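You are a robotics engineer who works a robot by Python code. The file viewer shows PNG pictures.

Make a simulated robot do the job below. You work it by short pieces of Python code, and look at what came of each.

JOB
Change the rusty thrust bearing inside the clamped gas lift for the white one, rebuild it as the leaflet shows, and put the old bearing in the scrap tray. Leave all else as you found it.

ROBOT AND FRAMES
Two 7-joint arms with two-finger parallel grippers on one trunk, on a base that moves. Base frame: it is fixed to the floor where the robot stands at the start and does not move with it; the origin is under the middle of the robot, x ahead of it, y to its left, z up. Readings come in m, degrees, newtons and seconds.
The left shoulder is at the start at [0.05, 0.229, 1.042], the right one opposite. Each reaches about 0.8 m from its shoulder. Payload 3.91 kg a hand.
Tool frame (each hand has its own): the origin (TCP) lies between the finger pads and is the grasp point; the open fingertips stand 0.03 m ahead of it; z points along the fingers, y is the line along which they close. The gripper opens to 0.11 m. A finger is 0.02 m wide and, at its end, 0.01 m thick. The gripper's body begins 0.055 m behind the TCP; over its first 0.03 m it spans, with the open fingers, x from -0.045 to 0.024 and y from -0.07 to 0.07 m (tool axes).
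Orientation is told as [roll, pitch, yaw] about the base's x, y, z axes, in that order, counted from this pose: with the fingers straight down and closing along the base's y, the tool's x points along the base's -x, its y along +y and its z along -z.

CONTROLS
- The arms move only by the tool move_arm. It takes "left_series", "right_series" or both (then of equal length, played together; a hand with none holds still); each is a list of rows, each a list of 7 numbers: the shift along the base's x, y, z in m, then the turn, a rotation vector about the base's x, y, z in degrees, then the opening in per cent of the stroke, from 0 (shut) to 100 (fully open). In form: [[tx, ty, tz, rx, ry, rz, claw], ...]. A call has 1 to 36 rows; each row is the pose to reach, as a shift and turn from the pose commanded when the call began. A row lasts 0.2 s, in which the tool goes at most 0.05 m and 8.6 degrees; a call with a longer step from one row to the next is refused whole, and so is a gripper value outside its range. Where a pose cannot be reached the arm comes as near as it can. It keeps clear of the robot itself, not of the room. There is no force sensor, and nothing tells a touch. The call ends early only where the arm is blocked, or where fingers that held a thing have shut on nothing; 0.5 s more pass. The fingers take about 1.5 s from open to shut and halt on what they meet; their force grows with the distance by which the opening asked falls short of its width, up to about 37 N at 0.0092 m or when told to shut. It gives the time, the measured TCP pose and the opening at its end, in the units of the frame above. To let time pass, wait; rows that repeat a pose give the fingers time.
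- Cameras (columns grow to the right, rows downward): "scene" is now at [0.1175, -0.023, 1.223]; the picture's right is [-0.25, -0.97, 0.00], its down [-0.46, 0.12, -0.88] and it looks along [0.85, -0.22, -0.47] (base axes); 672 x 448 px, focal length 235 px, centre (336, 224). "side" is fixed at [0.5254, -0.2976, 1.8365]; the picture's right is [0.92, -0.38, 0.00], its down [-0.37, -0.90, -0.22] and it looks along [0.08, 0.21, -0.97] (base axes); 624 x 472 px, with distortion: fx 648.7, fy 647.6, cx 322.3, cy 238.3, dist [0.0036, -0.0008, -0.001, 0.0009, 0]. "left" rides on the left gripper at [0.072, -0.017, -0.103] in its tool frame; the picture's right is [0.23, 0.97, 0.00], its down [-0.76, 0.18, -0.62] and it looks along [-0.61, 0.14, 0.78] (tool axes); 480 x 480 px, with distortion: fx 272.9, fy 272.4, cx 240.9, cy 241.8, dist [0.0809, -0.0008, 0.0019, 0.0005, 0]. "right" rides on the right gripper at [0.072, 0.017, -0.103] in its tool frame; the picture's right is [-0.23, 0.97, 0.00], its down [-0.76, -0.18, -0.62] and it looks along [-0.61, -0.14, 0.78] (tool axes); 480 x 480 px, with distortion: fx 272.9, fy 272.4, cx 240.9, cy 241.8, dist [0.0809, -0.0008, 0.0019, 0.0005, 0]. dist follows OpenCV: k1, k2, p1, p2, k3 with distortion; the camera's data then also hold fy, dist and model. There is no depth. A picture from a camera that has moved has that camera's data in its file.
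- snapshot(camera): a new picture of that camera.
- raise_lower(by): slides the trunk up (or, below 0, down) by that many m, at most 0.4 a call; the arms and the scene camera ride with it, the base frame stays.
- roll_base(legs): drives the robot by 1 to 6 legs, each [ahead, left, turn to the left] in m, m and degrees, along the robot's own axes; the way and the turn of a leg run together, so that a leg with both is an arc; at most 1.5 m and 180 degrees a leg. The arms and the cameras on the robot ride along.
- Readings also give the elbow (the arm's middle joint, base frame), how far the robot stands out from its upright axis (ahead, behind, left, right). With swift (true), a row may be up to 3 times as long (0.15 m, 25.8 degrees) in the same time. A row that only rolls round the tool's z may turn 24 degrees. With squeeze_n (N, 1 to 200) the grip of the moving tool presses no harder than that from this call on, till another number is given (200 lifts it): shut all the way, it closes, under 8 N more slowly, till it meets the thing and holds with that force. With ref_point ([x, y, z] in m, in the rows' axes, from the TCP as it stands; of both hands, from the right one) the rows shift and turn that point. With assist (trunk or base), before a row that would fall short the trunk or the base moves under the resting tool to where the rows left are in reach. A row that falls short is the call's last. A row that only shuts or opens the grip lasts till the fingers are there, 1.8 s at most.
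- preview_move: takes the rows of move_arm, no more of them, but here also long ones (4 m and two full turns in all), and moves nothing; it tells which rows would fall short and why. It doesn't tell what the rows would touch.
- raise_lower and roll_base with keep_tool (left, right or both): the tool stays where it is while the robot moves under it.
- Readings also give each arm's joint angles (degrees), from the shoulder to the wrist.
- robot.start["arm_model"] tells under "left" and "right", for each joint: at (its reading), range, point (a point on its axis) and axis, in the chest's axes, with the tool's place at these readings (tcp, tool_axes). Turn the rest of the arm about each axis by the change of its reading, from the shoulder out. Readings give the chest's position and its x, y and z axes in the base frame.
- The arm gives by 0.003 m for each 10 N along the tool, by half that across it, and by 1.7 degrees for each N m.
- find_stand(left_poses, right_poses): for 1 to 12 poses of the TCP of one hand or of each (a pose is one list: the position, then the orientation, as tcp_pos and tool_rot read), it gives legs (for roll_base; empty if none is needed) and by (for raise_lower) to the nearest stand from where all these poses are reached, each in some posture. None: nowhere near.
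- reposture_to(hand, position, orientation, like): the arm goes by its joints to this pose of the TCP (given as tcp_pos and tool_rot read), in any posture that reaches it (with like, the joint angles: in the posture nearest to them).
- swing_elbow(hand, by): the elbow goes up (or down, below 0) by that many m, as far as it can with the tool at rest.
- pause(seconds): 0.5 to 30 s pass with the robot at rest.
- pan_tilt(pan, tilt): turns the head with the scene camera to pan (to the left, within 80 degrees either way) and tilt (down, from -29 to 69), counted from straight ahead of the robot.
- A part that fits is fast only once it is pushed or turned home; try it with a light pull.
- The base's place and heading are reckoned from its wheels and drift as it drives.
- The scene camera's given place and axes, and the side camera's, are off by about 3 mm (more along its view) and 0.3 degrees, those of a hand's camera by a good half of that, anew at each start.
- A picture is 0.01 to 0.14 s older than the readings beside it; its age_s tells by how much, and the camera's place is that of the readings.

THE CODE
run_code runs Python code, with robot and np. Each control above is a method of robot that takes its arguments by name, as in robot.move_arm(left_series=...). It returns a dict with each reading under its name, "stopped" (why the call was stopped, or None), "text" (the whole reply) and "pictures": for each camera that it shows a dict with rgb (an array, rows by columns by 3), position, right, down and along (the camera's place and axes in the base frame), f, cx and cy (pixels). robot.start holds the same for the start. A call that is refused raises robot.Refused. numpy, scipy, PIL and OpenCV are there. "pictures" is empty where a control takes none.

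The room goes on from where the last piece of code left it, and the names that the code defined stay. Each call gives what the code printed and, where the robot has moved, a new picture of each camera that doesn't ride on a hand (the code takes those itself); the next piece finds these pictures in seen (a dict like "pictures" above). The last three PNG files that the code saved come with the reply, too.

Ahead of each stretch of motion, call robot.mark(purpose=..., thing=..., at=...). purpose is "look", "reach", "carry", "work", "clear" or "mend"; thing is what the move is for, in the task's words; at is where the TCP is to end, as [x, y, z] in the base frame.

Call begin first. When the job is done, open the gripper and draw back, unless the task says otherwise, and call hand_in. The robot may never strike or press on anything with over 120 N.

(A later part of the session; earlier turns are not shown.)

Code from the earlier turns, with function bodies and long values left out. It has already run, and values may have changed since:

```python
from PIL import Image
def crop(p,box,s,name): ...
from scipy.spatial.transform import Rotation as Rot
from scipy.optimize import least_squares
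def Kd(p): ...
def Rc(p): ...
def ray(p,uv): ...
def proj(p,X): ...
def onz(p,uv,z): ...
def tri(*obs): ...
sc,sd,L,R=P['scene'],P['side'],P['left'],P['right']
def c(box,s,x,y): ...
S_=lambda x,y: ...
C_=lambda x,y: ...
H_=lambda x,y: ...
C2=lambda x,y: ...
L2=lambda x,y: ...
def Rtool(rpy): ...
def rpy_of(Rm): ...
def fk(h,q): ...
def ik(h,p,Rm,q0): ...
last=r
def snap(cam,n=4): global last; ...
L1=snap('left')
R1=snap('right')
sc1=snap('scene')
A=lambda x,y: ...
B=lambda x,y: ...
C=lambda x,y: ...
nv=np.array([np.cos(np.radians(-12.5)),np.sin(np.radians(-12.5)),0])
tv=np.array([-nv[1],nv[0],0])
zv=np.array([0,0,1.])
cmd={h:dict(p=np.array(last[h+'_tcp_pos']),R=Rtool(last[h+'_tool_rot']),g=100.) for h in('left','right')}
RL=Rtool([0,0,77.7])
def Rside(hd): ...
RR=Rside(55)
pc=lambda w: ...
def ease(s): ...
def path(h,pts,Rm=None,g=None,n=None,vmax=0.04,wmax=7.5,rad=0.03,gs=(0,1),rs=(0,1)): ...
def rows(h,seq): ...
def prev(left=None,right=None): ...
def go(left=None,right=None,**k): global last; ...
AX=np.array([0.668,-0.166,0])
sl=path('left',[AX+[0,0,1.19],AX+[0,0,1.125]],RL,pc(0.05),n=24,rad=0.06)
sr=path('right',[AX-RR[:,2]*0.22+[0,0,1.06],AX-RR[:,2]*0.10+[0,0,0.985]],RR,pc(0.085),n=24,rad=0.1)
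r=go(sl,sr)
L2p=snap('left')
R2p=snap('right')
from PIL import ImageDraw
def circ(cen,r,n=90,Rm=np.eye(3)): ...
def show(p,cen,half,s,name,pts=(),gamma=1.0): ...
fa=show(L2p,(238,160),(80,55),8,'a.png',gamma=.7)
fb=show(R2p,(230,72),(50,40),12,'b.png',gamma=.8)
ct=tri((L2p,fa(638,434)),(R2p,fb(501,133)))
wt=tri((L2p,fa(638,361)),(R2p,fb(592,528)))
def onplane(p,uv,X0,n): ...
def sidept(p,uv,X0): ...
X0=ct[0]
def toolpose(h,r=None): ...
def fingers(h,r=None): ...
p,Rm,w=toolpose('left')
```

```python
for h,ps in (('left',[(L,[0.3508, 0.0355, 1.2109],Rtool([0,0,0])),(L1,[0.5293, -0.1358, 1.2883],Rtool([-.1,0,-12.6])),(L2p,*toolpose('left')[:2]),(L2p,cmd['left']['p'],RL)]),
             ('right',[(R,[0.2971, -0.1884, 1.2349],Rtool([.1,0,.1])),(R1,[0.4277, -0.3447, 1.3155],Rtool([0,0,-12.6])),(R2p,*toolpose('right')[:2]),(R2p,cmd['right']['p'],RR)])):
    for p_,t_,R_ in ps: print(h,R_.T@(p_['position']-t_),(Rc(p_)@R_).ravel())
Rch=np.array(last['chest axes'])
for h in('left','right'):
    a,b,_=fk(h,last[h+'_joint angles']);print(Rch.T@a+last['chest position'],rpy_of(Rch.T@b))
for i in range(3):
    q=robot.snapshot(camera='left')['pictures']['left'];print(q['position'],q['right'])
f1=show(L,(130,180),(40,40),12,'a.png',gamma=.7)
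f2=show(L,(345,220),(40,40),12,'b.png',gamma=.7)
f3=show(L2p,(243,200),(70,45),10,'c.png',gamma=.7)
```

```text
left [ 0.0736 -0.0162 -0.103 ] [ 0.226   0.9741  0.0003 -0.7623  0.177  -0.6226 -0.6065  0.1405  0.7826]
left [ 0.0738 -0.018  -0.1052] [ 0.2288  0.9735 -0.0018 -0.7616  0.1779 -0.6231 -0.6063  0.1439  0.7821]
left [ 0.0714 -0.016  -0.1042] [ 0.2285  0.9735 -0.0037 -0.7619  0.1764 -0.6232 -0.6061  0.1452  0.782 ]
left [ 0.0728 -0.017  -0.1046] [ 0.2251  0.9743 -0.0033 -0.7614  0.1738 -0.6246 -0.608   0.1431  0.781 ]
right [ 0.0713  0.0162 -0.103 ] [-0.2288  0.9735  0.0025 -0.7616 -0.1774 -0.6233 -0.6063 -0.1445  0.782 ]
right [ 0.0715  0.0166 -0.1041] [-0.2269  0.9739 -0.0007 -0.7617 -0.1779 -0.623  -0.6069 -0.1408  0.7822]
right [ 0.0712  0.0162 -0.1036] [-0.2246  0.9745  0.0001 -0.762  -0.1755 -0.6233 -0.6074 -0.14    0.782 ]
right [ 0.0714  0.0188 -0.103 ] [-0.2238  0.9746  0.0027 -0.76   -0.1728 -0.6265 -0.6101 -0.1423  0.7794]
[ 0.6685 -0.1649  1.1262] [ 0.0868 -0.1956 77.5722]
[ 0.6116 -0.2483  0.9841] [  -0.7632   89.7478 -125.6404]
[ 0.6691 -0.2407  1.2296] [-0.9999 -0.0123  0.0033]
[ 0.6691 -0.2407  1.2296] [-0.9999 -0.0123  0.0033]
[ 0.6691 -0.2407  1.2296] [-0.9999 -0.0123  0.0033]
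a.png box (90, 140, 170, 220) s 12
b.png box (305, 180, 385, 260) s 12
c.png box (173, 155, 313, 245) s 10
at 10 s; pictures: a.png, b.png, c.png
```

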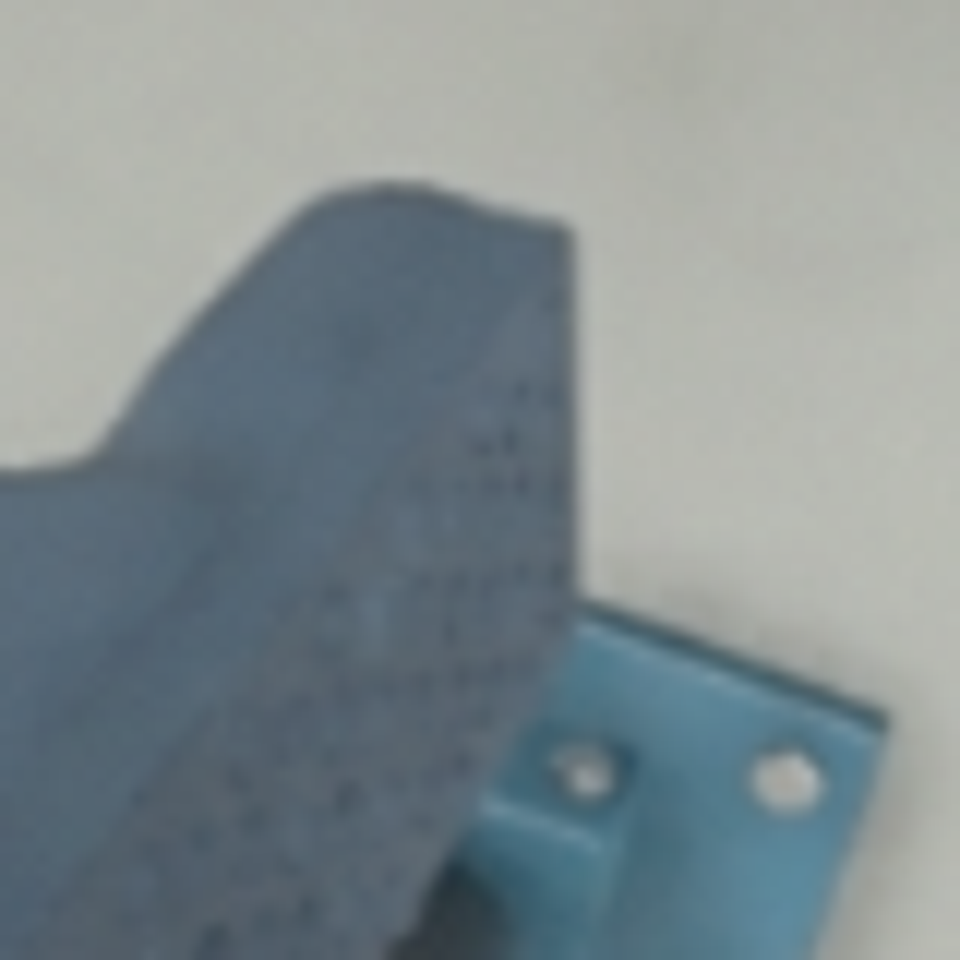

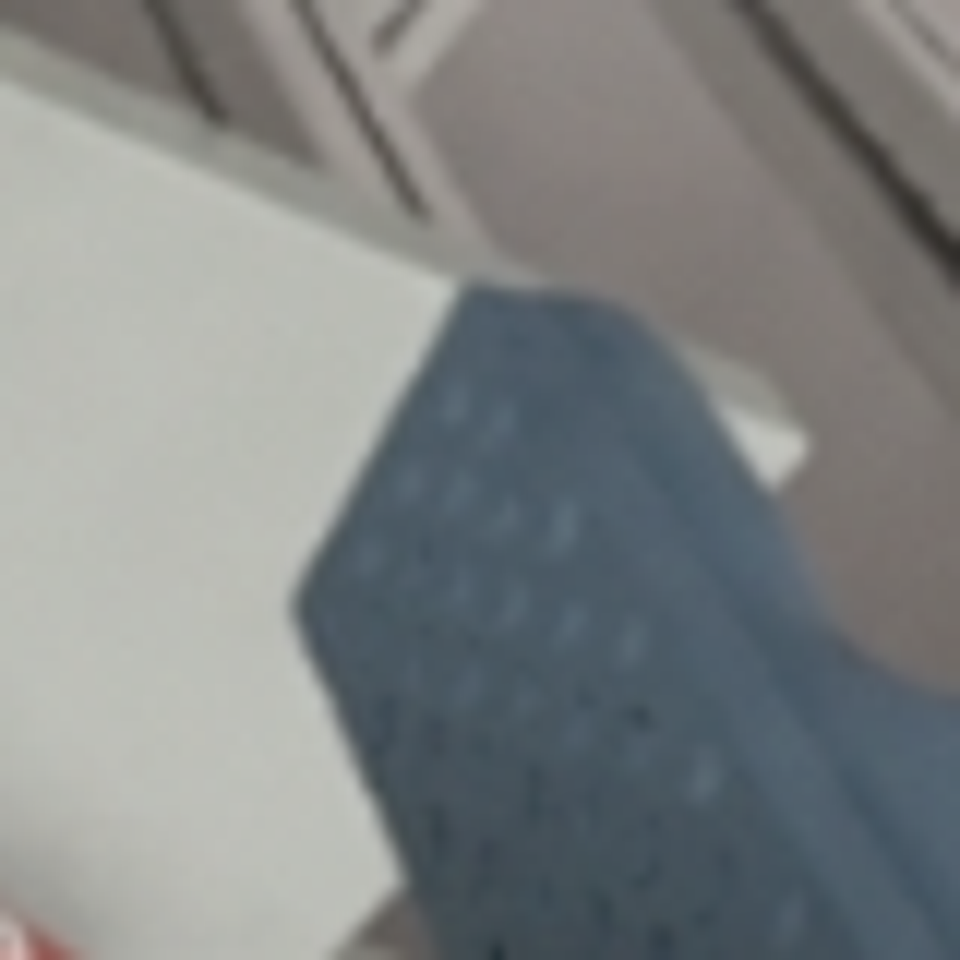

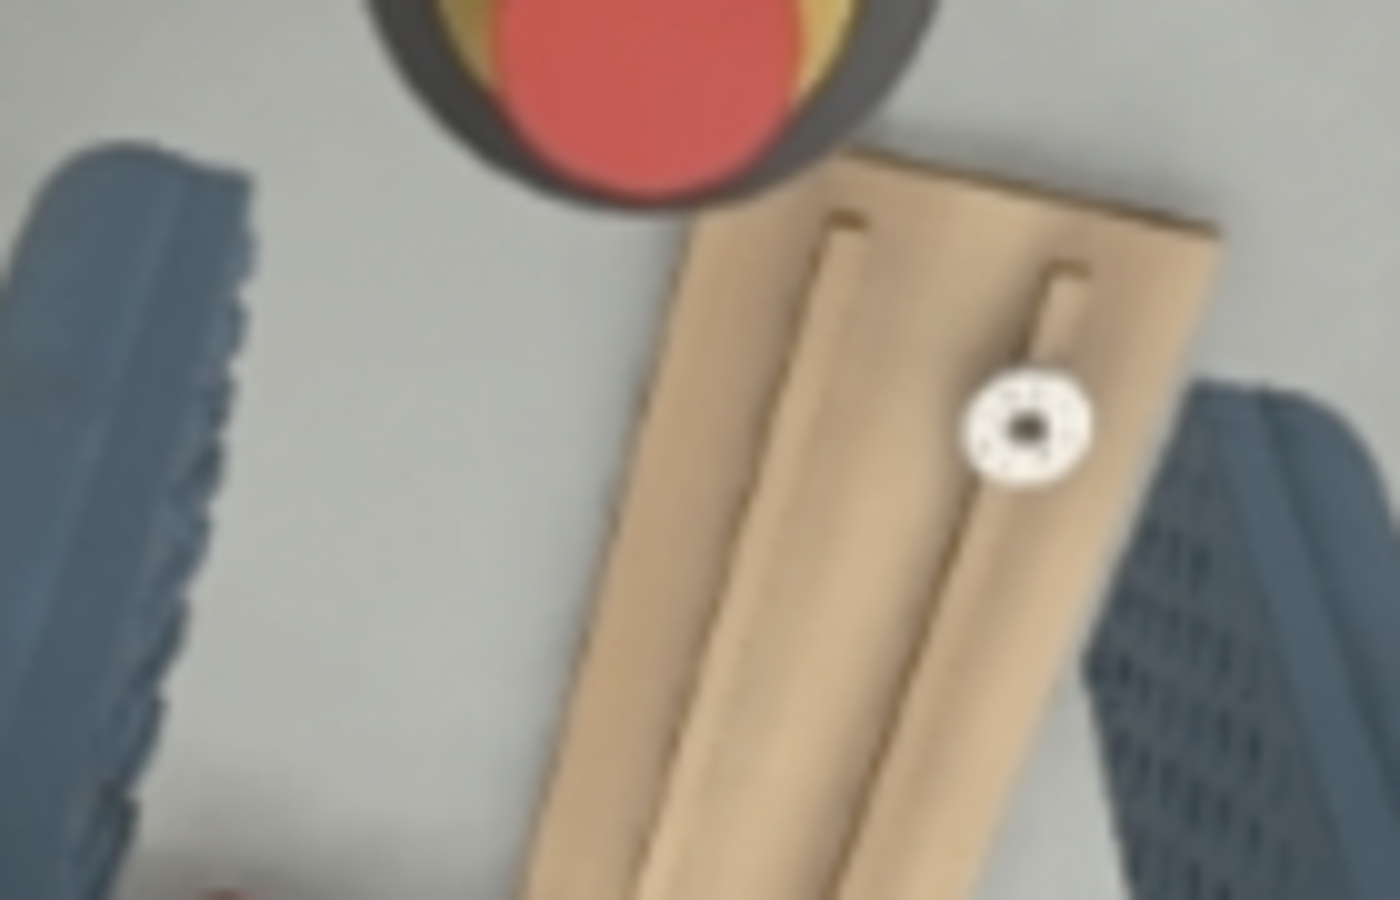

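```python
def orth(M):
    U,S,Vt=np.linalg.svd(np.array(M));return U@Vt
MR={'left':orth([[0.2265,0.974,0],[-0.7621,0.1772,-0.6227],[-0.6065,0.141,0.7825]]),'right':orth([[-0.2265,0.974,0],[-0.7621,-0.1772,-0.6227],[-0.6065,-0.141,0.7825]])}
MP={'left':np.array([0.072,-0.0167,-0.1033]),'right':np.array([0.072,0.0167,-0.1033])}
def camtool(p,h='left'):
    Rm=Rc(p).T@MR[h];return p['position']-Rm@MP[h],Rm
def intool(p,h='left'):
    q=dict(p);q['position']=MP[h];q['right'],q['down'],q['along']=MR[h];return q
TL=intool(L)
obs=[(1,-1,.1103,f1(574,222)),(-1,-1,.1103,f1(581,607)),(1,1,.1103,f2(468,279)),(-1,1,.1103,f2(290,606)),(1,-1,.0497,f3(253,174)),(1,1,.0497,f3(1193,378)),(-1,1,.0497,f3(1080,668))]
def res(x): return np.concatenate([proj(TL,[x[0]+a*x[3],x[1]+b*(w+x[4])/2,x[2]])-uv for a,b,w,uv in obs])
s=least_squares(res,[0,0,.03,.01,0],x_scale=.001);print(s.x*1000,s.fun)
def res(x): return np.concatenate([proj(TL,x[:3]+Rot.from_rotvec(x[5:]).apply([a*x[3],b*(w+x[4])/2,0]))-uv for a,b,w,uv in obs]+[x[5:]/0.004*0.2])
s=least_squares(res,[0,0,.03,.01,0,0,0,0],x_scale=.001);print(s.x*1000,s.fun)
for p_ in(L,L1,L2p): print(camtool(p_)[0],rpy_of(camtool(p_)[1]))
for p_ in(R,R1,R2p): print(camtool(p_,'right')[0],rpy_of(camtool(p_,'right')[1]))
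print(Rot.from_matrix(camtool(R2p,'right')[1]@RR.T).as_rotvec(degrees=True))
g1=show(R,(140,215),(40,40),10,'a.png',gamma=.7)
g2=show(R,(355,170),(40,40),10,'b.png',gamma=.7)
g3=show(R2p,(243,195),(100,50),7,'c.png',gamma=.7)
```

```text
[-1.7313  1.0748 31.7034  9.5402  2.1394] [-0.1362  0.3392 -0.2951  1.5796 -0.0486 -0.1119  0.1311 -0.5373  0.044  -0.018   0.0453 -0.2769  0.2874 -1.1599]
[-1.8083  1.0366 31.8526  9.5199  2.209  -7.3032  0.0502  3.3487] [ 0.104  -0.282  -0.1935  0.8374 -0.1052  0.5694  0.0092  0.0236  0.0424 -0.2913 -0.0119  0.0624  0.1601 -0.9382 -0.3652  0.0025  0.1674]
[0.3492 0.0359 1.2106] [-0.0169  0.0055 -0.0287]
[ 0.5273 -0.1363  1.2902] [  0.0054  -0.0082 -12.4641]
[ 0.6679 -0.1666  1.1265] [ 0.2156 -0.0905 77.6163]
[ 0.2978 -0.1893  1.2346] [-0.047  -0.008  -0.0358]
[ 0.4282 -0.3449  1.3163] [  0.0336  -0.0343 -12.6235]
[ 0.6122 -0.2491  0.9839] [ 33.4783  89.7158 -91.3052]
[-0.2841  0.007   0.2164]
a.png box (100, 175, 180, 255) s 10
b.png box (315, 130, 395, 210) s 10
c.png box (143, 145, 343, 245) s 7
at 10 s; pictures: a.png, b.png, c.png
```

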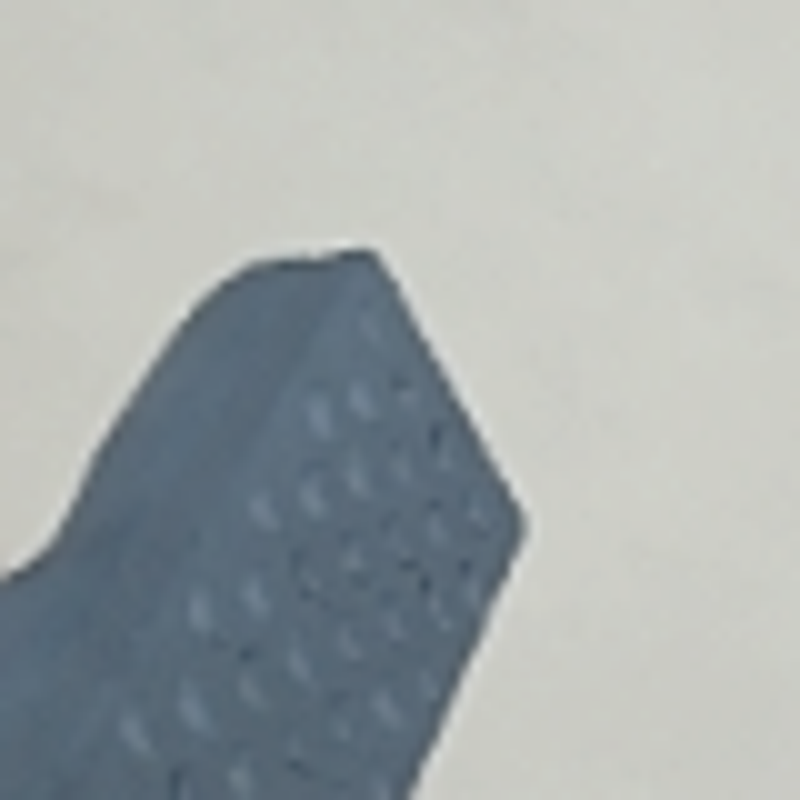

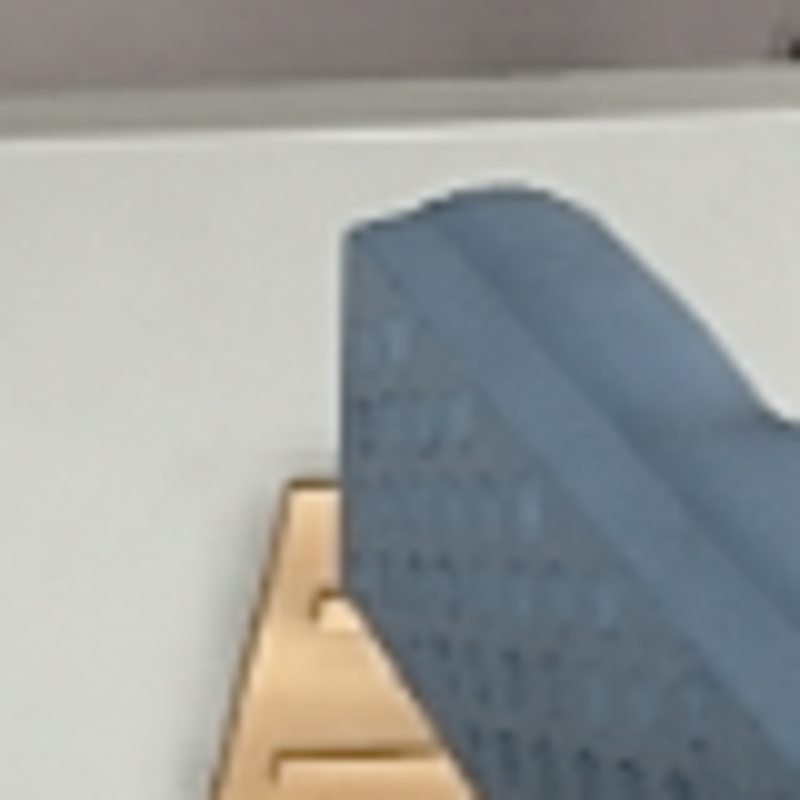

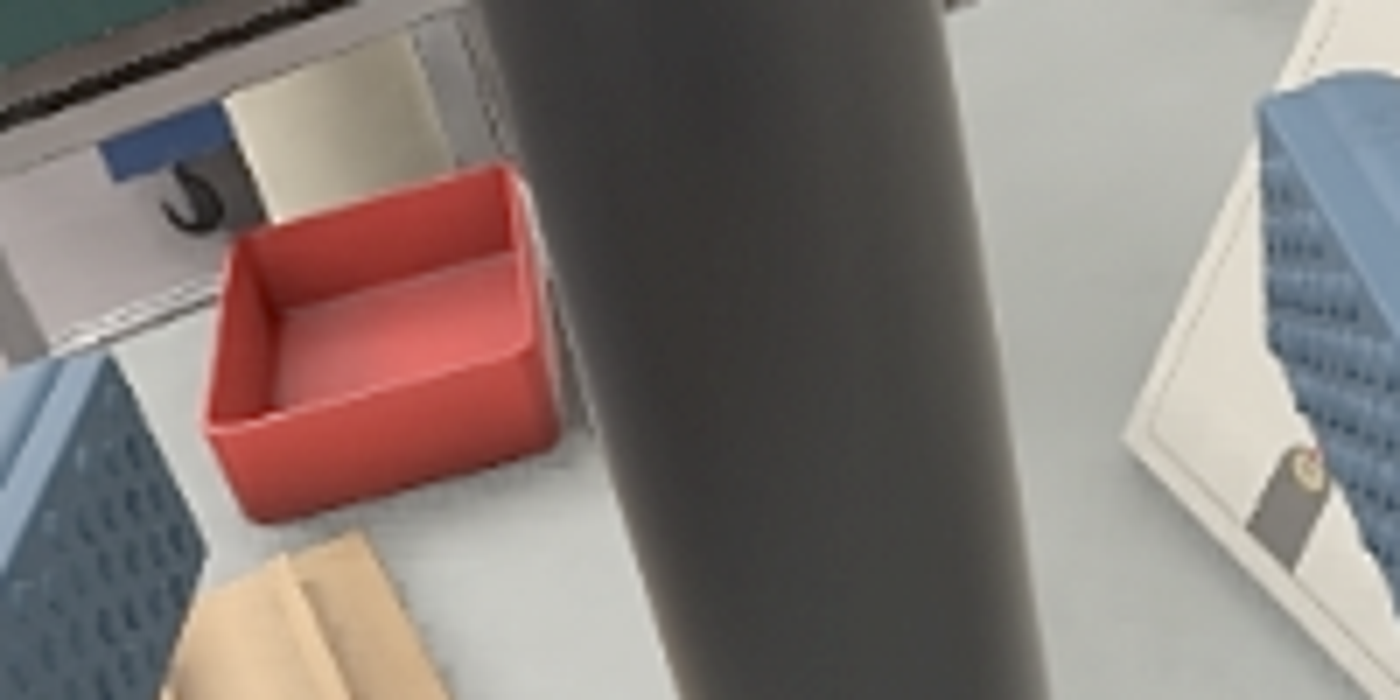

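```python
TR=intool(R,'right')
obsR=[(1,-1,.1102,g1(373,247)),(-1,-1,.1102,g1(530,525)),(1,1,.1102,g2(341,231)),(-1,1,.1102,g2(340,580)),(1,-1,.0853,g3(108,351)),(-1,-1,.0853,g3(208,556)),(1,1,.0853,g3(1256,102)),(-1,1,.0853,g3(1265,342))]
for T_,ob in((TL,obs),(TR,obsR)):
  for wo in(None,0,.001,.002):
    def res(x): return np.concatenate([proj(T_,[x[0]+a*x[3],x[1]+b*(w+(x[4] if wo is None else wo))/2,x[2]])-uv for a,b,w,uv in ob])
    s=least_squares(res,[0,0,.03,.01,0],x_scale=.001,loss='soft_l1',f_scale=.3);print(wo,s.x*1000,np.abs(s.fun).mean())
```

```text
None [-1.9302  1.111  31.7301  9.7129  2.1442] 0.30979751712920184
0 [-0.355   0.84   28.9502  9.5195  0.    ] 0.5352510452515337
0.001 [-1.068   0.9712 30.2158  9.6039  0.    ] 0.40818202693295647
0.002 [-1.8187  1.0888 31.5332  9.6979  0.    ] 0.3089214268593423
None [ 1.9314  0.3426 28.5257  9.6556  1.2443] 0.26736561863380714
0 [ 2.8286  0.5701 26.8569  9.5136  0.    ] 0.2863134447215554
0.001 [ 2.1058  0.3857 28.2019  9.6279  0.    ] 0.2671671747341051
0.002 [ 1.3984  0.2141 29.5145  9.74    0.    ] 0.27327314385031976
at 10 s; pictures: none, as the robot has not moved
```

```python
DP={'left':np.array([0.0016,-0.00105,-0.0011]),'right':np.array([-0.0016,-0.0003,0.0009])}
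DR={'left':np.zeros(3),'right':np.zeros(3)}
def cor(p,h):
    raw=p.get('raw',p);t,Rm=camtool(raw,h);q=dict(raw);q['raw']=raw;q['tcp']=t;q['R']=Rm;q['h']=h
    q['position']=t+Rm@(MP[h]+DP[h]);q['right'],q['down'],q['along']=MR[h]@Rot.from_rotvec(DR[h]).as_matrix().T@Rm.T
    return q
def hs(h,n=4):
    q=cor(snap(h,n),h);q['w']=q['raw']['w']=last[h+'_opening']
    print(h,'camTCP',q['tcp'],'err',(q['tcp']-cmd[h]['p'])*1000,'rot',Rot.from_matrix(q['R']@cmd[h]['R'].T).as_rotvec(degrees=True));return q
L1,L2p=cor(L1,'left'),cor(L2p,'left');R1,R2p=cor(R1,'right'),cor(R2p,'right')
ct=tri((L2p,fa(638,434)),(R2p,fb(501,133)));print(ct)
wt=tri((L2p,fa(638,361)),(R2p,fb(592,528)));print(wt)
print(tri((L2p,fa(638,434)),(L1,A(481,437))))
print(tri((L2p,fa(638,434)),(L1,A(481,437)),(R2p,fb(501,133))))
print('bearing',tri((L2p,fa(941,742)),(R2p,H_(349,550)),(L1,A(869,37))))
print('r1R',tri((L2p,fa(977,620)),(L1,A(814,22))),'r2R',tri((L2p,fa(797,584)),(L1,A(785,109))))
for a,b,d in [((446,53),(405,210),(604,222)),((547,84),(423,86),(601,104))]: print(tri((L2p,H_(*a)),(L1,A(*b)),(R1,B(*d))))
```

```text
(array([ 0.6709, -0.1684,  1.0452]), [array([-0.2, -0.2]), array([-0.3,  0. ])])
(array([ 0.671 , -0.1688,  1.0289]), [array([-0.2, -0.2]), array([-0.3,  0. ])])
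(array([ 0.6705, -0.1668,  1.0404]), [array([ 0.4, -0.6]), array([0.2, 0.2])])
(array([ 0.6702, -0.1677,  1.044 ]), [array([0.8, 0.2]), array([-0.5,  1.3]), array([-1.5,  3. ])])
bearing (array([0.5988, 0.0232, 0.7601]), [array([-0.4,  0.6]), array([-1.4,  1.5]), array([-0.5,  1.3])])
r1R (array([ 0.5912, -0.0043,  0.7487]), [array([-0.2,  0.2]), array([-0.2, -0.2])]) r2R (array([ 0.6347, -0.013 ,  0.748 ]), [array([-0.1,  0.2]), array([-0.1, -0.1])])
(array([ 0.6914, -0.2287,  0.7536]), [array([0.8, 1.5]), array([ 0.4, -0. ]), array([-0.9,  0.8])])
(array([ 0.6229, -0.2135,  0.7529]), [array([0.2, 1.5]), array([ 0.2, -0.3]), array([-0.8,  0.8])])
at 10 s; pictures: none, as the robot has not moved
```

```python
AX=np.array([0.6709,-0.1685,0])
# re-base the trackers on the camera-derived poses
cmd['left']['p']=L2p['tcp'].copy();cmd['left']['R']=L2p['R'].copy()
cmd['right']['p']=R2p['tcp'].copy();cmd['right']['R']=R2p['R'].copy()
sl=path('left',[AX+[0,0,1.067]],RL,pc(0.034),n=6)
robot.mark(purpose='reach',thing='red cap of the gas lift',at=list(sl[-1][0]))
r=go(sl)
L3=hs('left');R3=hs('right')
def fingers(p,w=None):
    w=(p['w'] if w is None else w)+.0017;o=[]
    for s in(-1,1):
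        o+=[[x,s*w/2,0.03] for x in np.linspace(-.0097,.0097,11)]+[[x,s*w/2,z] for x in(-.0097,.0097) for z in np.linspace(0.016,.03,8)]
    return p['tcp']+np.array(o)@p['R'].T
fa3=show(L3,ct[0],(70,60),8,'a.png',[circ(ct[0],.011),circ(wt[0],.016),fingers(L3)],gamma=.7)
fb3=show(R3,(228,58),(55,50),10,'b.png',[circ(ct[0],.011),circ(wt[0],.016),fingers(L3)],gamma=.7)
```

```text
left t 11.6 cmd [ 0.6709 -0.1685  1.067 ] meas [0.6698, -0.1674, 1.0664] [0.1, 0.2, 77.8] open 0.0335 q [125.4, 10.3, -119.1, 76.3, -50.4, 80.7, -36.2] chest [0.1783, -0.0939, 1.1219]
left camTCP [ 0.6714 -0.1684  1.0672] err [0.5316 0.0707 0.21  ] rot [-0.0717  0.1127  0.2225]
right camTCP [ 0.6121 -0.2492  0.984 ] err [-0.0989 -0.1403  0.0485] rot [-0.029   0.0049 -0.0045]
a.png box (172, 145, 312, 265) s 8
b.png box (173, 8, 283, 108) s 10
at 12 s; pictures: scene, side, a.png, b.png
```

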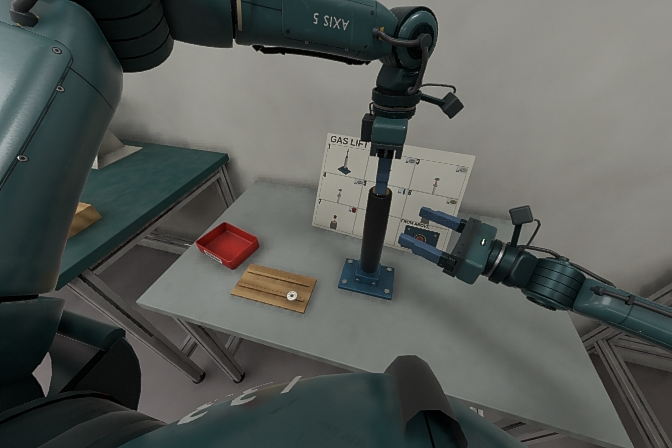

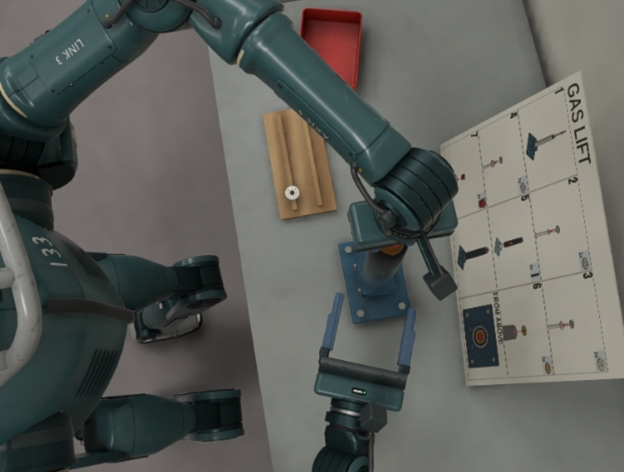

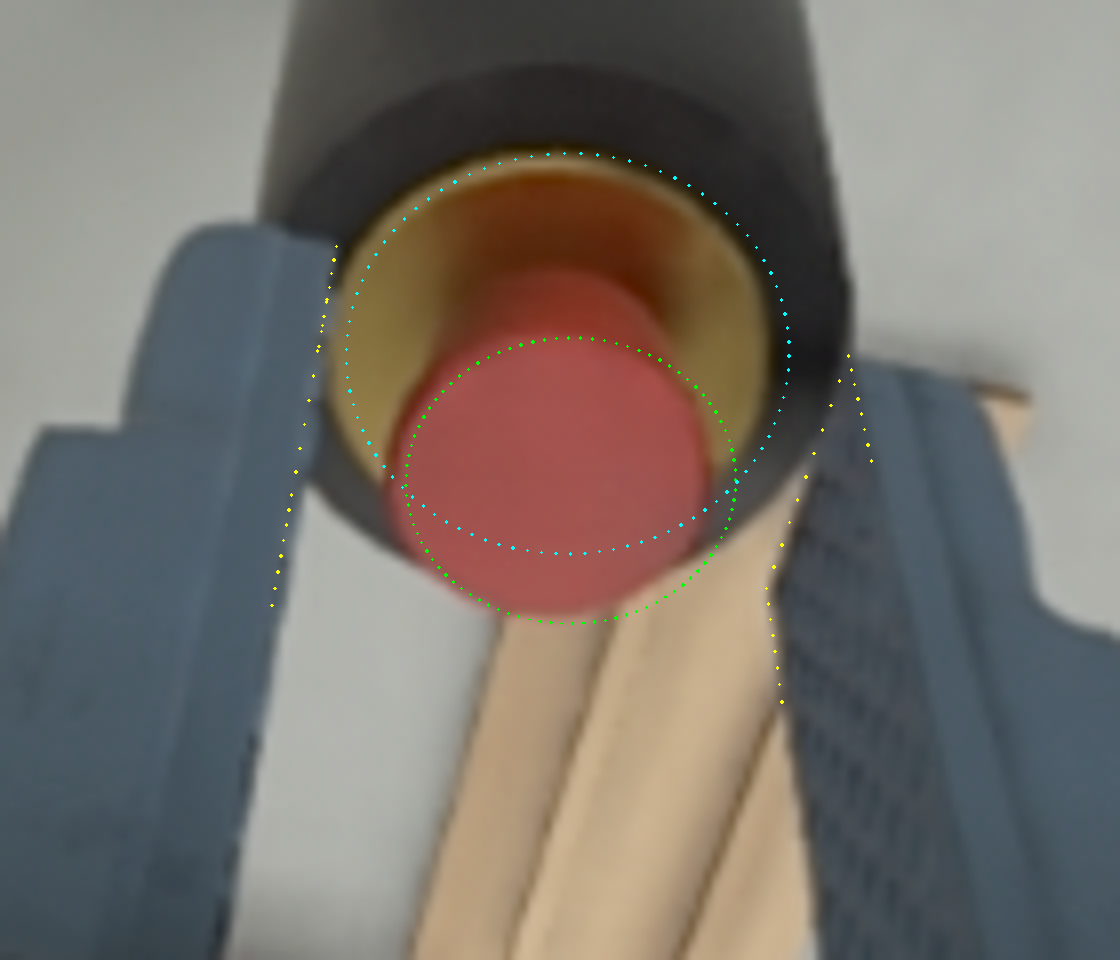

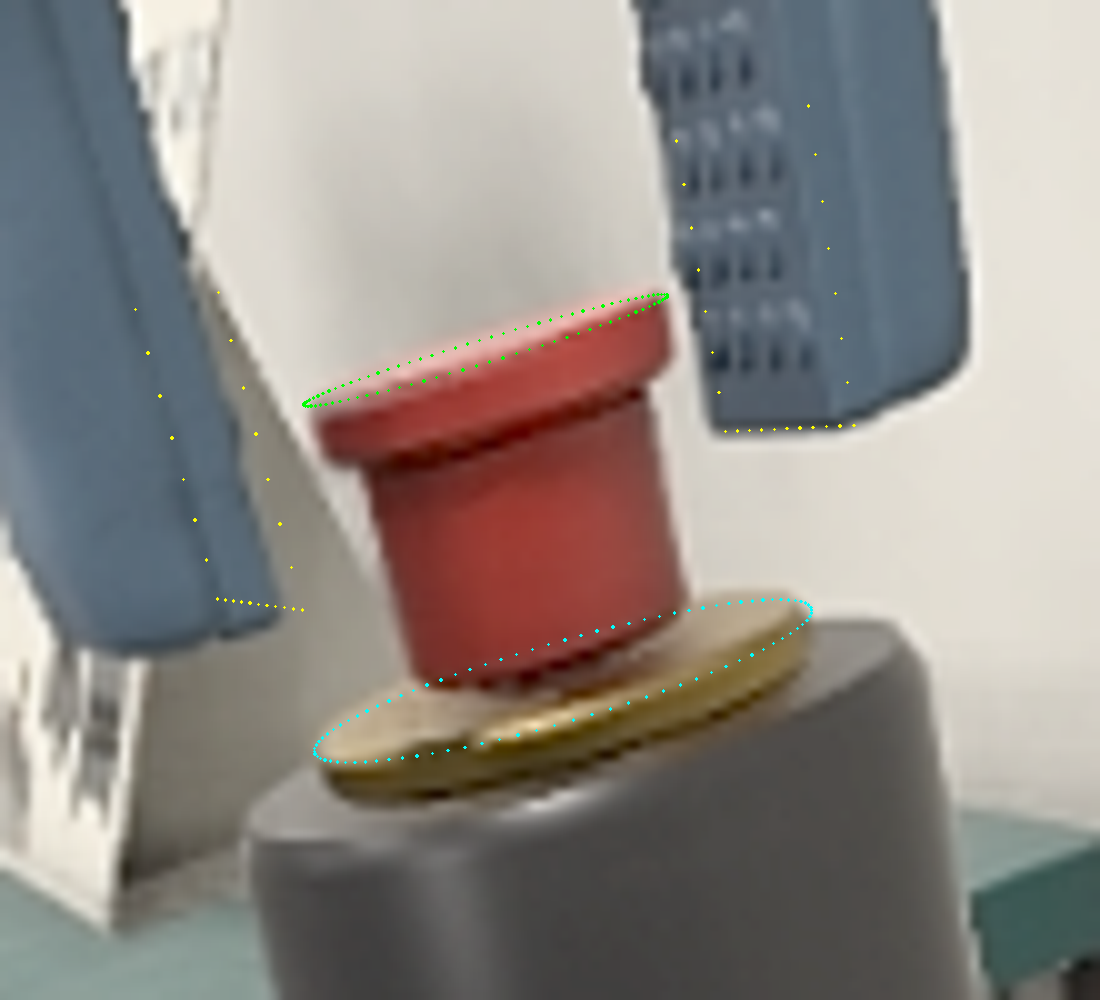

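```python
from scipy.ndimage import map_coordinates, gaussian_filter1d
def fitc(p,cen,r,win=0.002,arcs=None,free_r=True,it=3,wt=None,sign=0,verbose=True):
    """fit horizontal circle (x,y[,r]) at fixed z. arcs in degrees, measured in the picture (0=right, 90=down)"""
    cen=np.array(cen,float);im=p['rgb'].astype(float)
    for k in range(it):
        a=np.linspace(0,2*np.pi,120,endpoint=False);d=np.c_[np.cos(a),np.sin(a),0*a]
        if arcs:
            u=proj(p,cen+r*d)-proj(p,cen);ang=np.degrees(np.arctan2(u[:,1],u[:,0]))
            d=d[np.any([((ang-lo)%360)<=(hi-lo) for lo,hi in arcs],0)]
        rr=r+np.linspace(-win,win,61);E=[];W=[]
        for di in d:
            uv=proj(p,cen+rr[:,None]*di)
            v=np.stack([map_coordinates(im[...,j],[uv[:,1],uv[:,0]],order=1) for j in range(3)],1)
            g=gaussian_filter1d(v,max(1,0.00025/(win/30)),axis=0,order=1,mode='nearest')
            g=np.linalg.norm(g,axis=1) if wt is None else -(g@np.array(wt))
            i=g.argmax()
            if 0<i<60: E.append(cen+rr[i]*di);W.append(g[i])
        E=np.array(E)
        f=lambda x:(np.hypot(E[:,0]-x[0],E[:,1]-x[1])-(x[2] if free_r else r))*1000
        s=least_squares(f,[cen[0],cen[1],r],loss='cauchy',f_scale=.15,x_scale=.001)
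        cen[:2]=s.x[:2]
        if free_r:r=s.x[2]
        win=max(win*.6,0.0008)
    if verbose:
        t=p['R'].T@(cen-p['tcp'])*1000 if 'tcp' in p else None
        print('fit',cen,'r %.2f'%(r*1000),'med res %.2f'%np.median(np.abs(s.fun)),'n',len(E),'in tool',t)
    return cen,r,E
print(last['right_tcp_pos'],last['right_tool_rot'])
c3=fitc(L3,ct[0]+[.0013,0,-.0004],.011,arcs=[(-20,200)],wt=[1,-.5,-.5])
c2=fitc(L2p,ct[0]+[0,0,-.0004],.011,arcs=[(-20,200)],wt=[1,-.5,-.5])
w3=fitc(L3,wt[0]+[.0013,0,-.0004],.016,arcs=[(150,390)],wt=[1,.5,-1])
w2=fitc(L2p,wt[0]+[0,0,-.0004],.016,arcs=[(150,390)],wt=[1,.5,-1])
for q in [(713,435),(842,431),(283,620),(222,638)]: 
    print(onplane(R3,fb3(*q),L3['tcp']+tv*(.0097 if q[0] in(713,283) else -.0097),tv))
```

```text
[0.6126, -0.2492, 0.9848] [14.8, 89.8, -109.9]
fit [ 0.6724 -0.1685  1.0448] r 10.82 med res 0.07 n 75 in tool [-0.1598 -1.0309 22.4147]
fit [ 0.6707 -0.168   1.0448] r 11.02 med res 0.07 n 73 in tool [ 0.933  -3.4124 81.6704]
fit [ 0.6725 -0.1687  1.0285] r 15.94 med res 0.05 n 82 in tool [-0.0332 -1.1695 38.6714]
fit [ 0.6711 -0.168   1.0285] r 15.83 med res 0.10 n 80 in tool [ 0.9323 -3.7804 97.9258]
[ 0.6897 -0.1625  1.0372]
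[ 0.6857 -0.1815  1.0371]
[ 0.6599 -0.1559  1.0352]
[ 0.6474 -0.173   1.0372]
at 12 s; pictures: none, as the robot has not moved
```

```python
tgt=cmd['left']['p']+RL@np.array([-0.0001,-0.0011,0])
robot.mark(purpose='reach',thing='red cap of the gas lift',at=list(tgt))
r=go([(tgt,RL,pc(0.028)),(tgt,RL,0.)])
L4=hs('left');R4=hs('right')
c4=fitc(L4,L4['tcp']+[0,0,-.0224],.011,arcs=[(30,150),(210,330)],wt=[1,-.5,-.5])
w4=fitc(L4,L4['tcp']+[0,0,-.0387],.016,arcs=[(230,340)],wt=[1,.5,-1],free_r=False)
show(L4,ct[0],(70,60),7,'a.png',[circ(c4[0],.011),fingers(L4)],gamma=.7)
show(R4,(228,58),(55,50),8,'b.png',gamma=.7)
CAP_POSE=tgt.copy()
```

```text
left t 12.2 cmd [ 0.672  -0.1686  1.067 ] meas [0.671, -0.1675, 1.0661] [-0.2, 0.1, 77.8] open 0.0205 q [125.5, 10.3, -119.1, 76.3, -50.7, 80.5, -36.1] chest [0.1784, -0.094, 1.1219]
left camTCP [ 0.6711 -0.1681  1.0678] err [-0.8676  0.5723  0.8495] rot [-0.0363 -0.2312  0.2404]
right camTCP [ 0.6121 -0.2492  0.9838] err [-0.1128 -0.1257 -0.1414] rot [-0.0192  0.0125 -0.0018]
fit [ 0.6709 -0.1682  1.0454] r 11.16 med res 0.15 n 73 in tool [ 0.2242  0.3042 22.3989]
fit [ 0.6712 -0.1682  1.0291] r 16.00 med res 0.05 n 35 in tool [ 0.0887  0.0218 38.7002]
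a.png box (172, 144, 312, 264) s 7
b.png box (173, 8, 283, 108) s 8
at 12 s; pictures: scene, side, a.png, b.png
```

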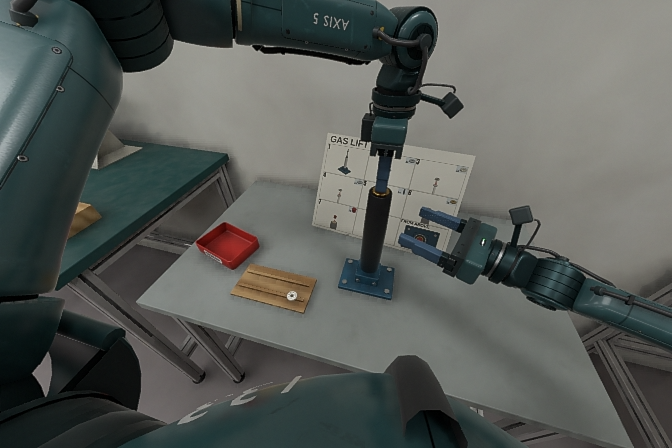

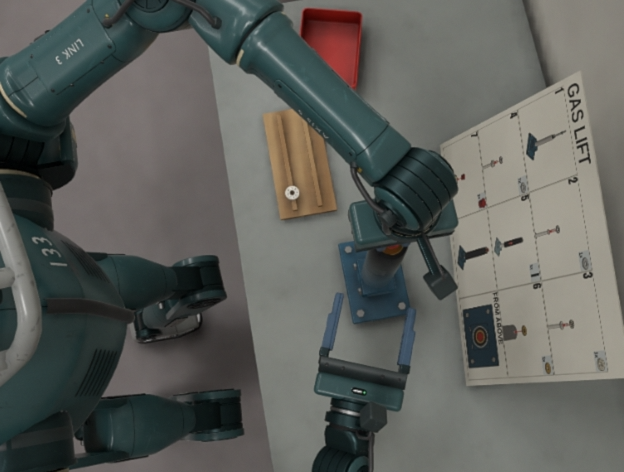

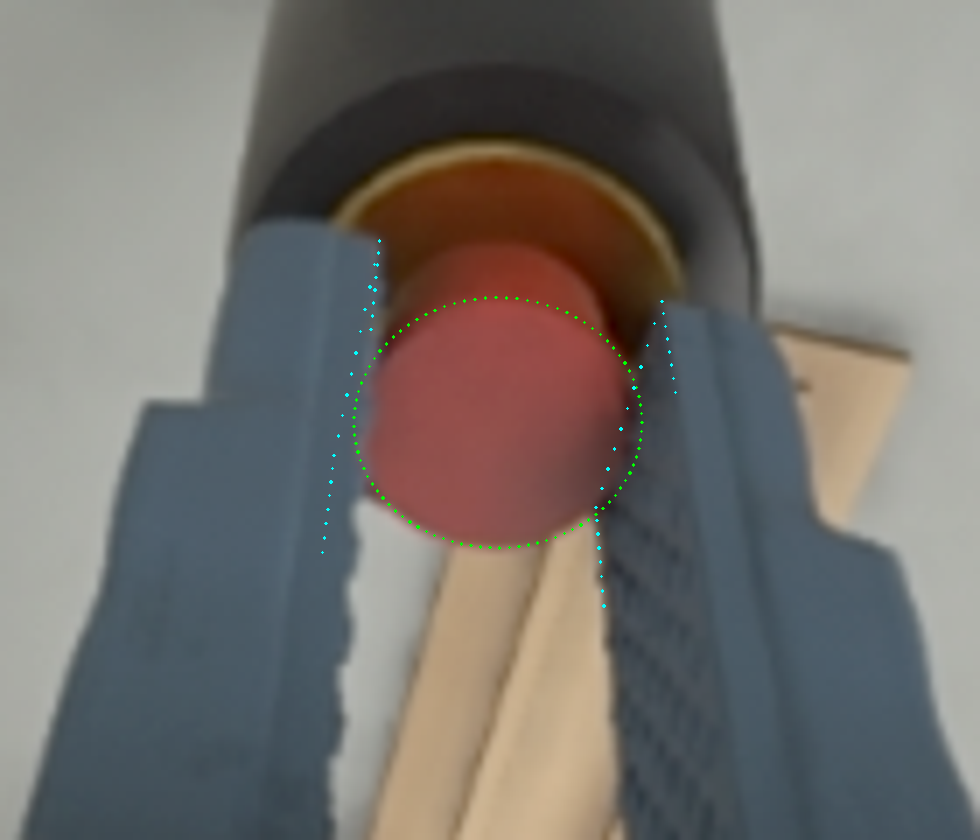

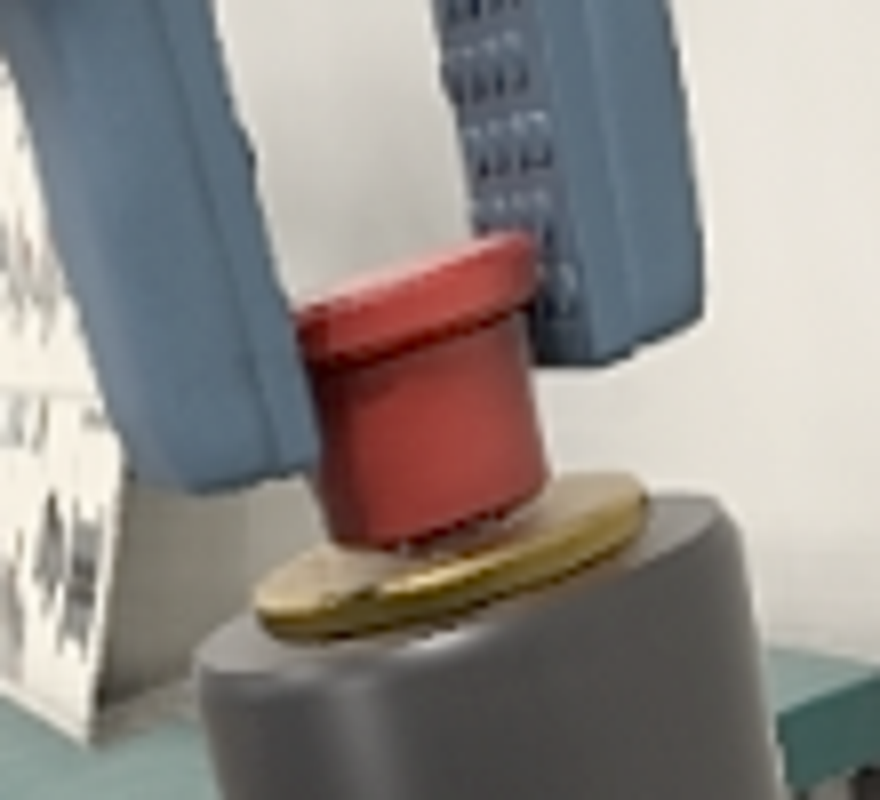

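```python
tgt=CAP_POSE+[0,0,0.028]
robot.mark(purpose='work',thing='red cap of the gas lift',at=list(tgt))
r=go([(CAP_POSE+[0,0,d],RL,0.) for d in (.001,.003,.005,.008,.011,.015,.020,.025,.028)])
L5=hs('left');R5=hs('right')
fa5=show(L5,(240,185),(70,60),7,'a.png',gamma=.7)
fb5=show(R5,(228,50),(55,50),10,'b.png',gamma=.7)
```

```text
left t 14.3 cmd [ 0.672  -0.1686  1.095 ] meas [0.6718, -0.1694, 1.0939] [-0.2, 0.1, 77.8] open 0.0205 q [127.6, 9.4, -118.7, 73.3, -48.4, 83.7, -37.7] chest [0.1783, -0.094, 1.1222]
left camTCP [ 0.6723 -0.1691  1.0955] err [ 0.2674 -0.488   0.5492] rot [ 0.0404 -0.187   0.1512]
right camTCP [ 0.6121 -0.2492  0.9838] err [-0.1191 -0.118  -0.1352] rot [-0.0168  0.0096  0.0042]
a.png box (170, 125, 310, 245) s 7
b.png box (173, 0, 283, 100) s 10
at 14 s; pictures: scene, side, a.png, b.png
```

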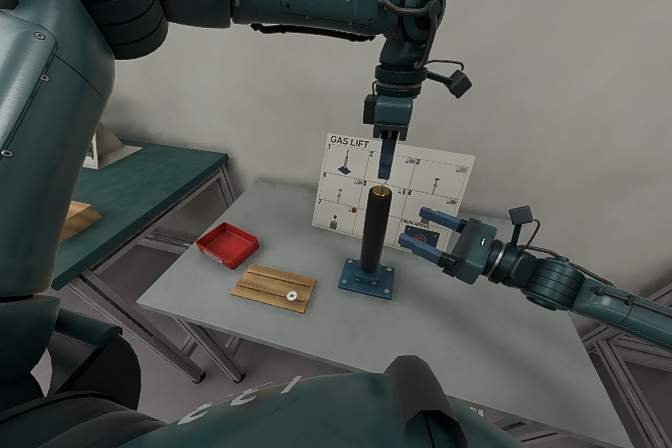

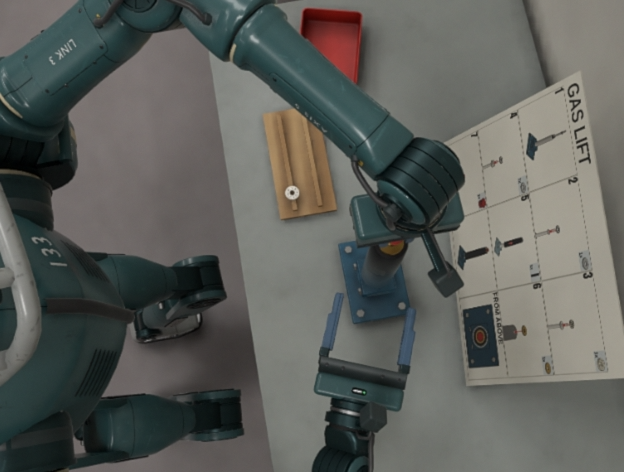

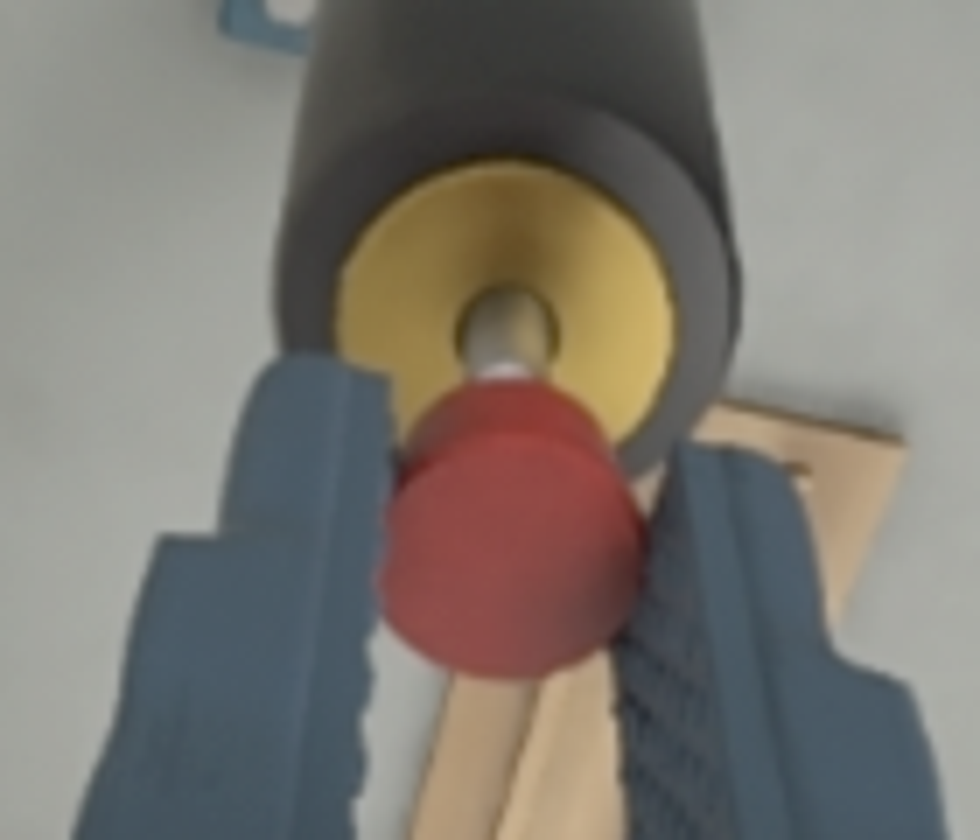

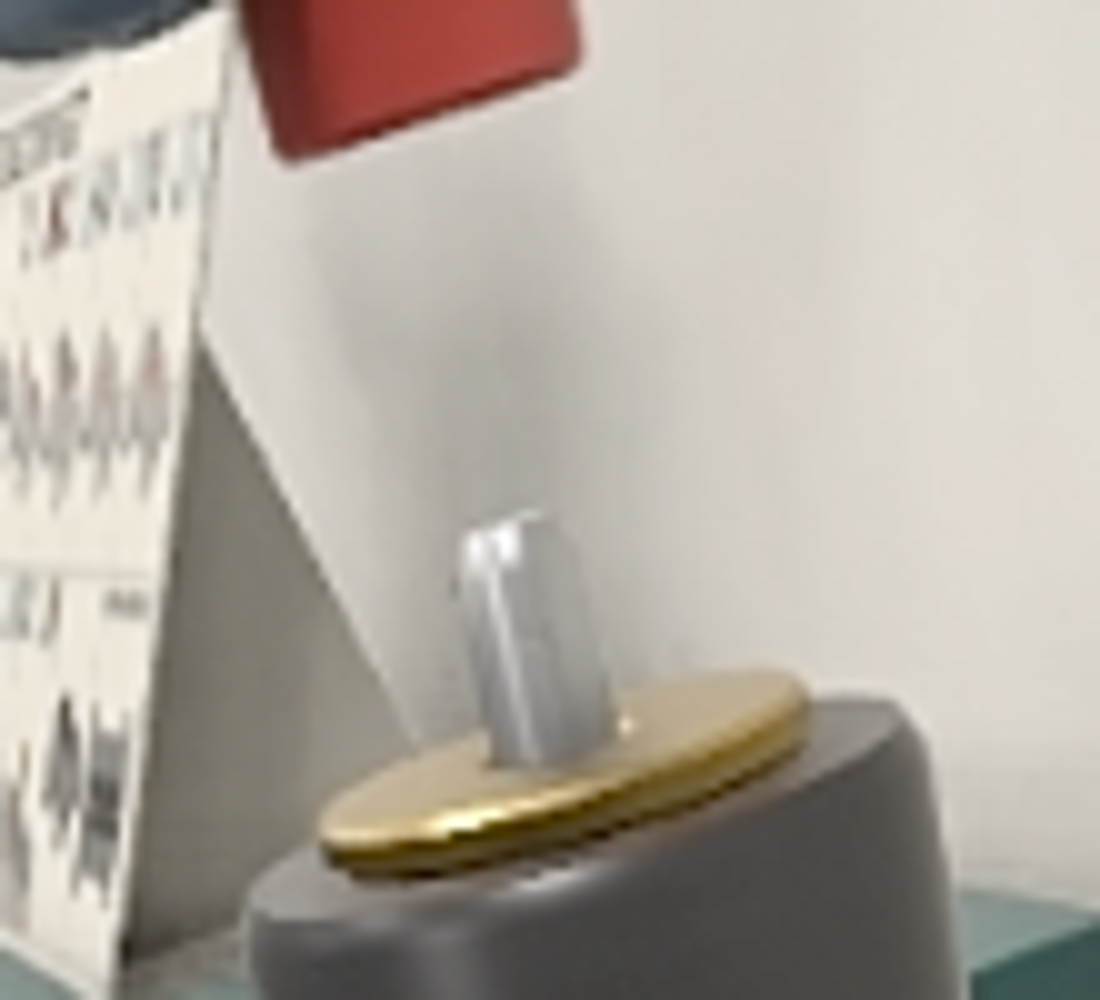

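```python
for n,q in dict(tipL=(466,530),tipR=(545,509),shL=(455,575),shR=(578,545),bL=(489,765),bR=(617,725),capL=(282,165),capR=(583,68)).items(): print(n,sidept(R5,fb5(*q),AX))
c5=fitc(L5,L5['tcp']+[0,0,-.0224],.011,arcs=[(30,150)],wt=[1,-.5,-.5],free_r=False)
c4=fitc(L4,L4['tcp']+[0,0,-.0224],.011,arcs=[(30,150)],wt=[1,-.5,-.5],free_r=False)
w5=fitc(L5,L5['tcp']+[0,0,-.0667],.016,arcs=[(180,400)],wt=[1,.5,-1])
NT=lambda n,t,z:nv*n+tv*t+zv*z
nt=lambda X:np.array([X@nv,X@tv,X[2]])
print(nt(AX))
CAPSPOT=NT(0.70,0.21,0)
sl=path('left',[NT(0.695,0.17,1.09),CAPSPOT+[0,0,0.93],CAPSPOT+[0,0,0.805]],rad=0.09)
prev(sl)
robot.mark(purpose='carry',thing='red cap of the gas lift',at=list(CAPSPOT+[0,0,0.772]))
r=go(sl)
L6=hs('left');R6=hs('right')
fa6=show(L6,(300,150),(170,140),4,'a.png',gamma=.8)
fb6=show(L2p,(240,225),(70,60),9,'b.png',gamma=.8)
fc6=show(R2p,(195,235),(50,70),8,'c.png',gamma=.8)
```

```text
tipL [  -2.3 1040.9]
tipR [   2.5 1040.8]
shL [  -3.6 1039. ]
shR [   4.  1038.7]
bL [  -4.2 1029.5]
bR [   4.1 1029.6]
capL [  -7.8 1058.2]
capR [   9.3 1058.3]
fit [ 0.6725 -0.1694  1.0731] r 11.00 med res 0.09 n 32 in tool [ 0.2725 -0.1884 22.4003]
fit [ 0.6713 -0.1683  1.0454] r 11.00 med res 0.09 n 34 in tool [ 0.1718 -0.1113 22.4006]
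fit [ 0.6727 -0.1678  1.0288] r 15.91 med res 0.10 n 74 in tool [-1.3391  0.0372 66.7021]
[ 0.6915 -0.0193  0.    ]
every row is in reach
left t 18.1 cmd [0.7289 0.0535 0.805 ] meas [0.7279, 0.0558, 0.8069] [-0.1, 0.1, 77.8] open 0.0205 q [95.5, 42.5, -122.3, 86.4, -83.5, 61.7, -48.5] chest [0.1783, -0.0957, 1.122]
left camTCP [0.7275 0.0559 0.8057] err [-1.3355  2.3787  0.6623] rot [ 0.0508 -0.2002  0.2002]
right camTCP [ 0.6121 -0.2493  0.9837] err [-0.1227 -0.2221 -0.2429] rot [-0.015   0.023  -0.0039]
a.png box (130, 10, 470, 290) s 4
b.png box (170, 165, 310, 285) s 9
c.png box (145, 165, 245, 305) s 8
at 18 s; pictures: scene, side, a.png, b.png, c.png
```

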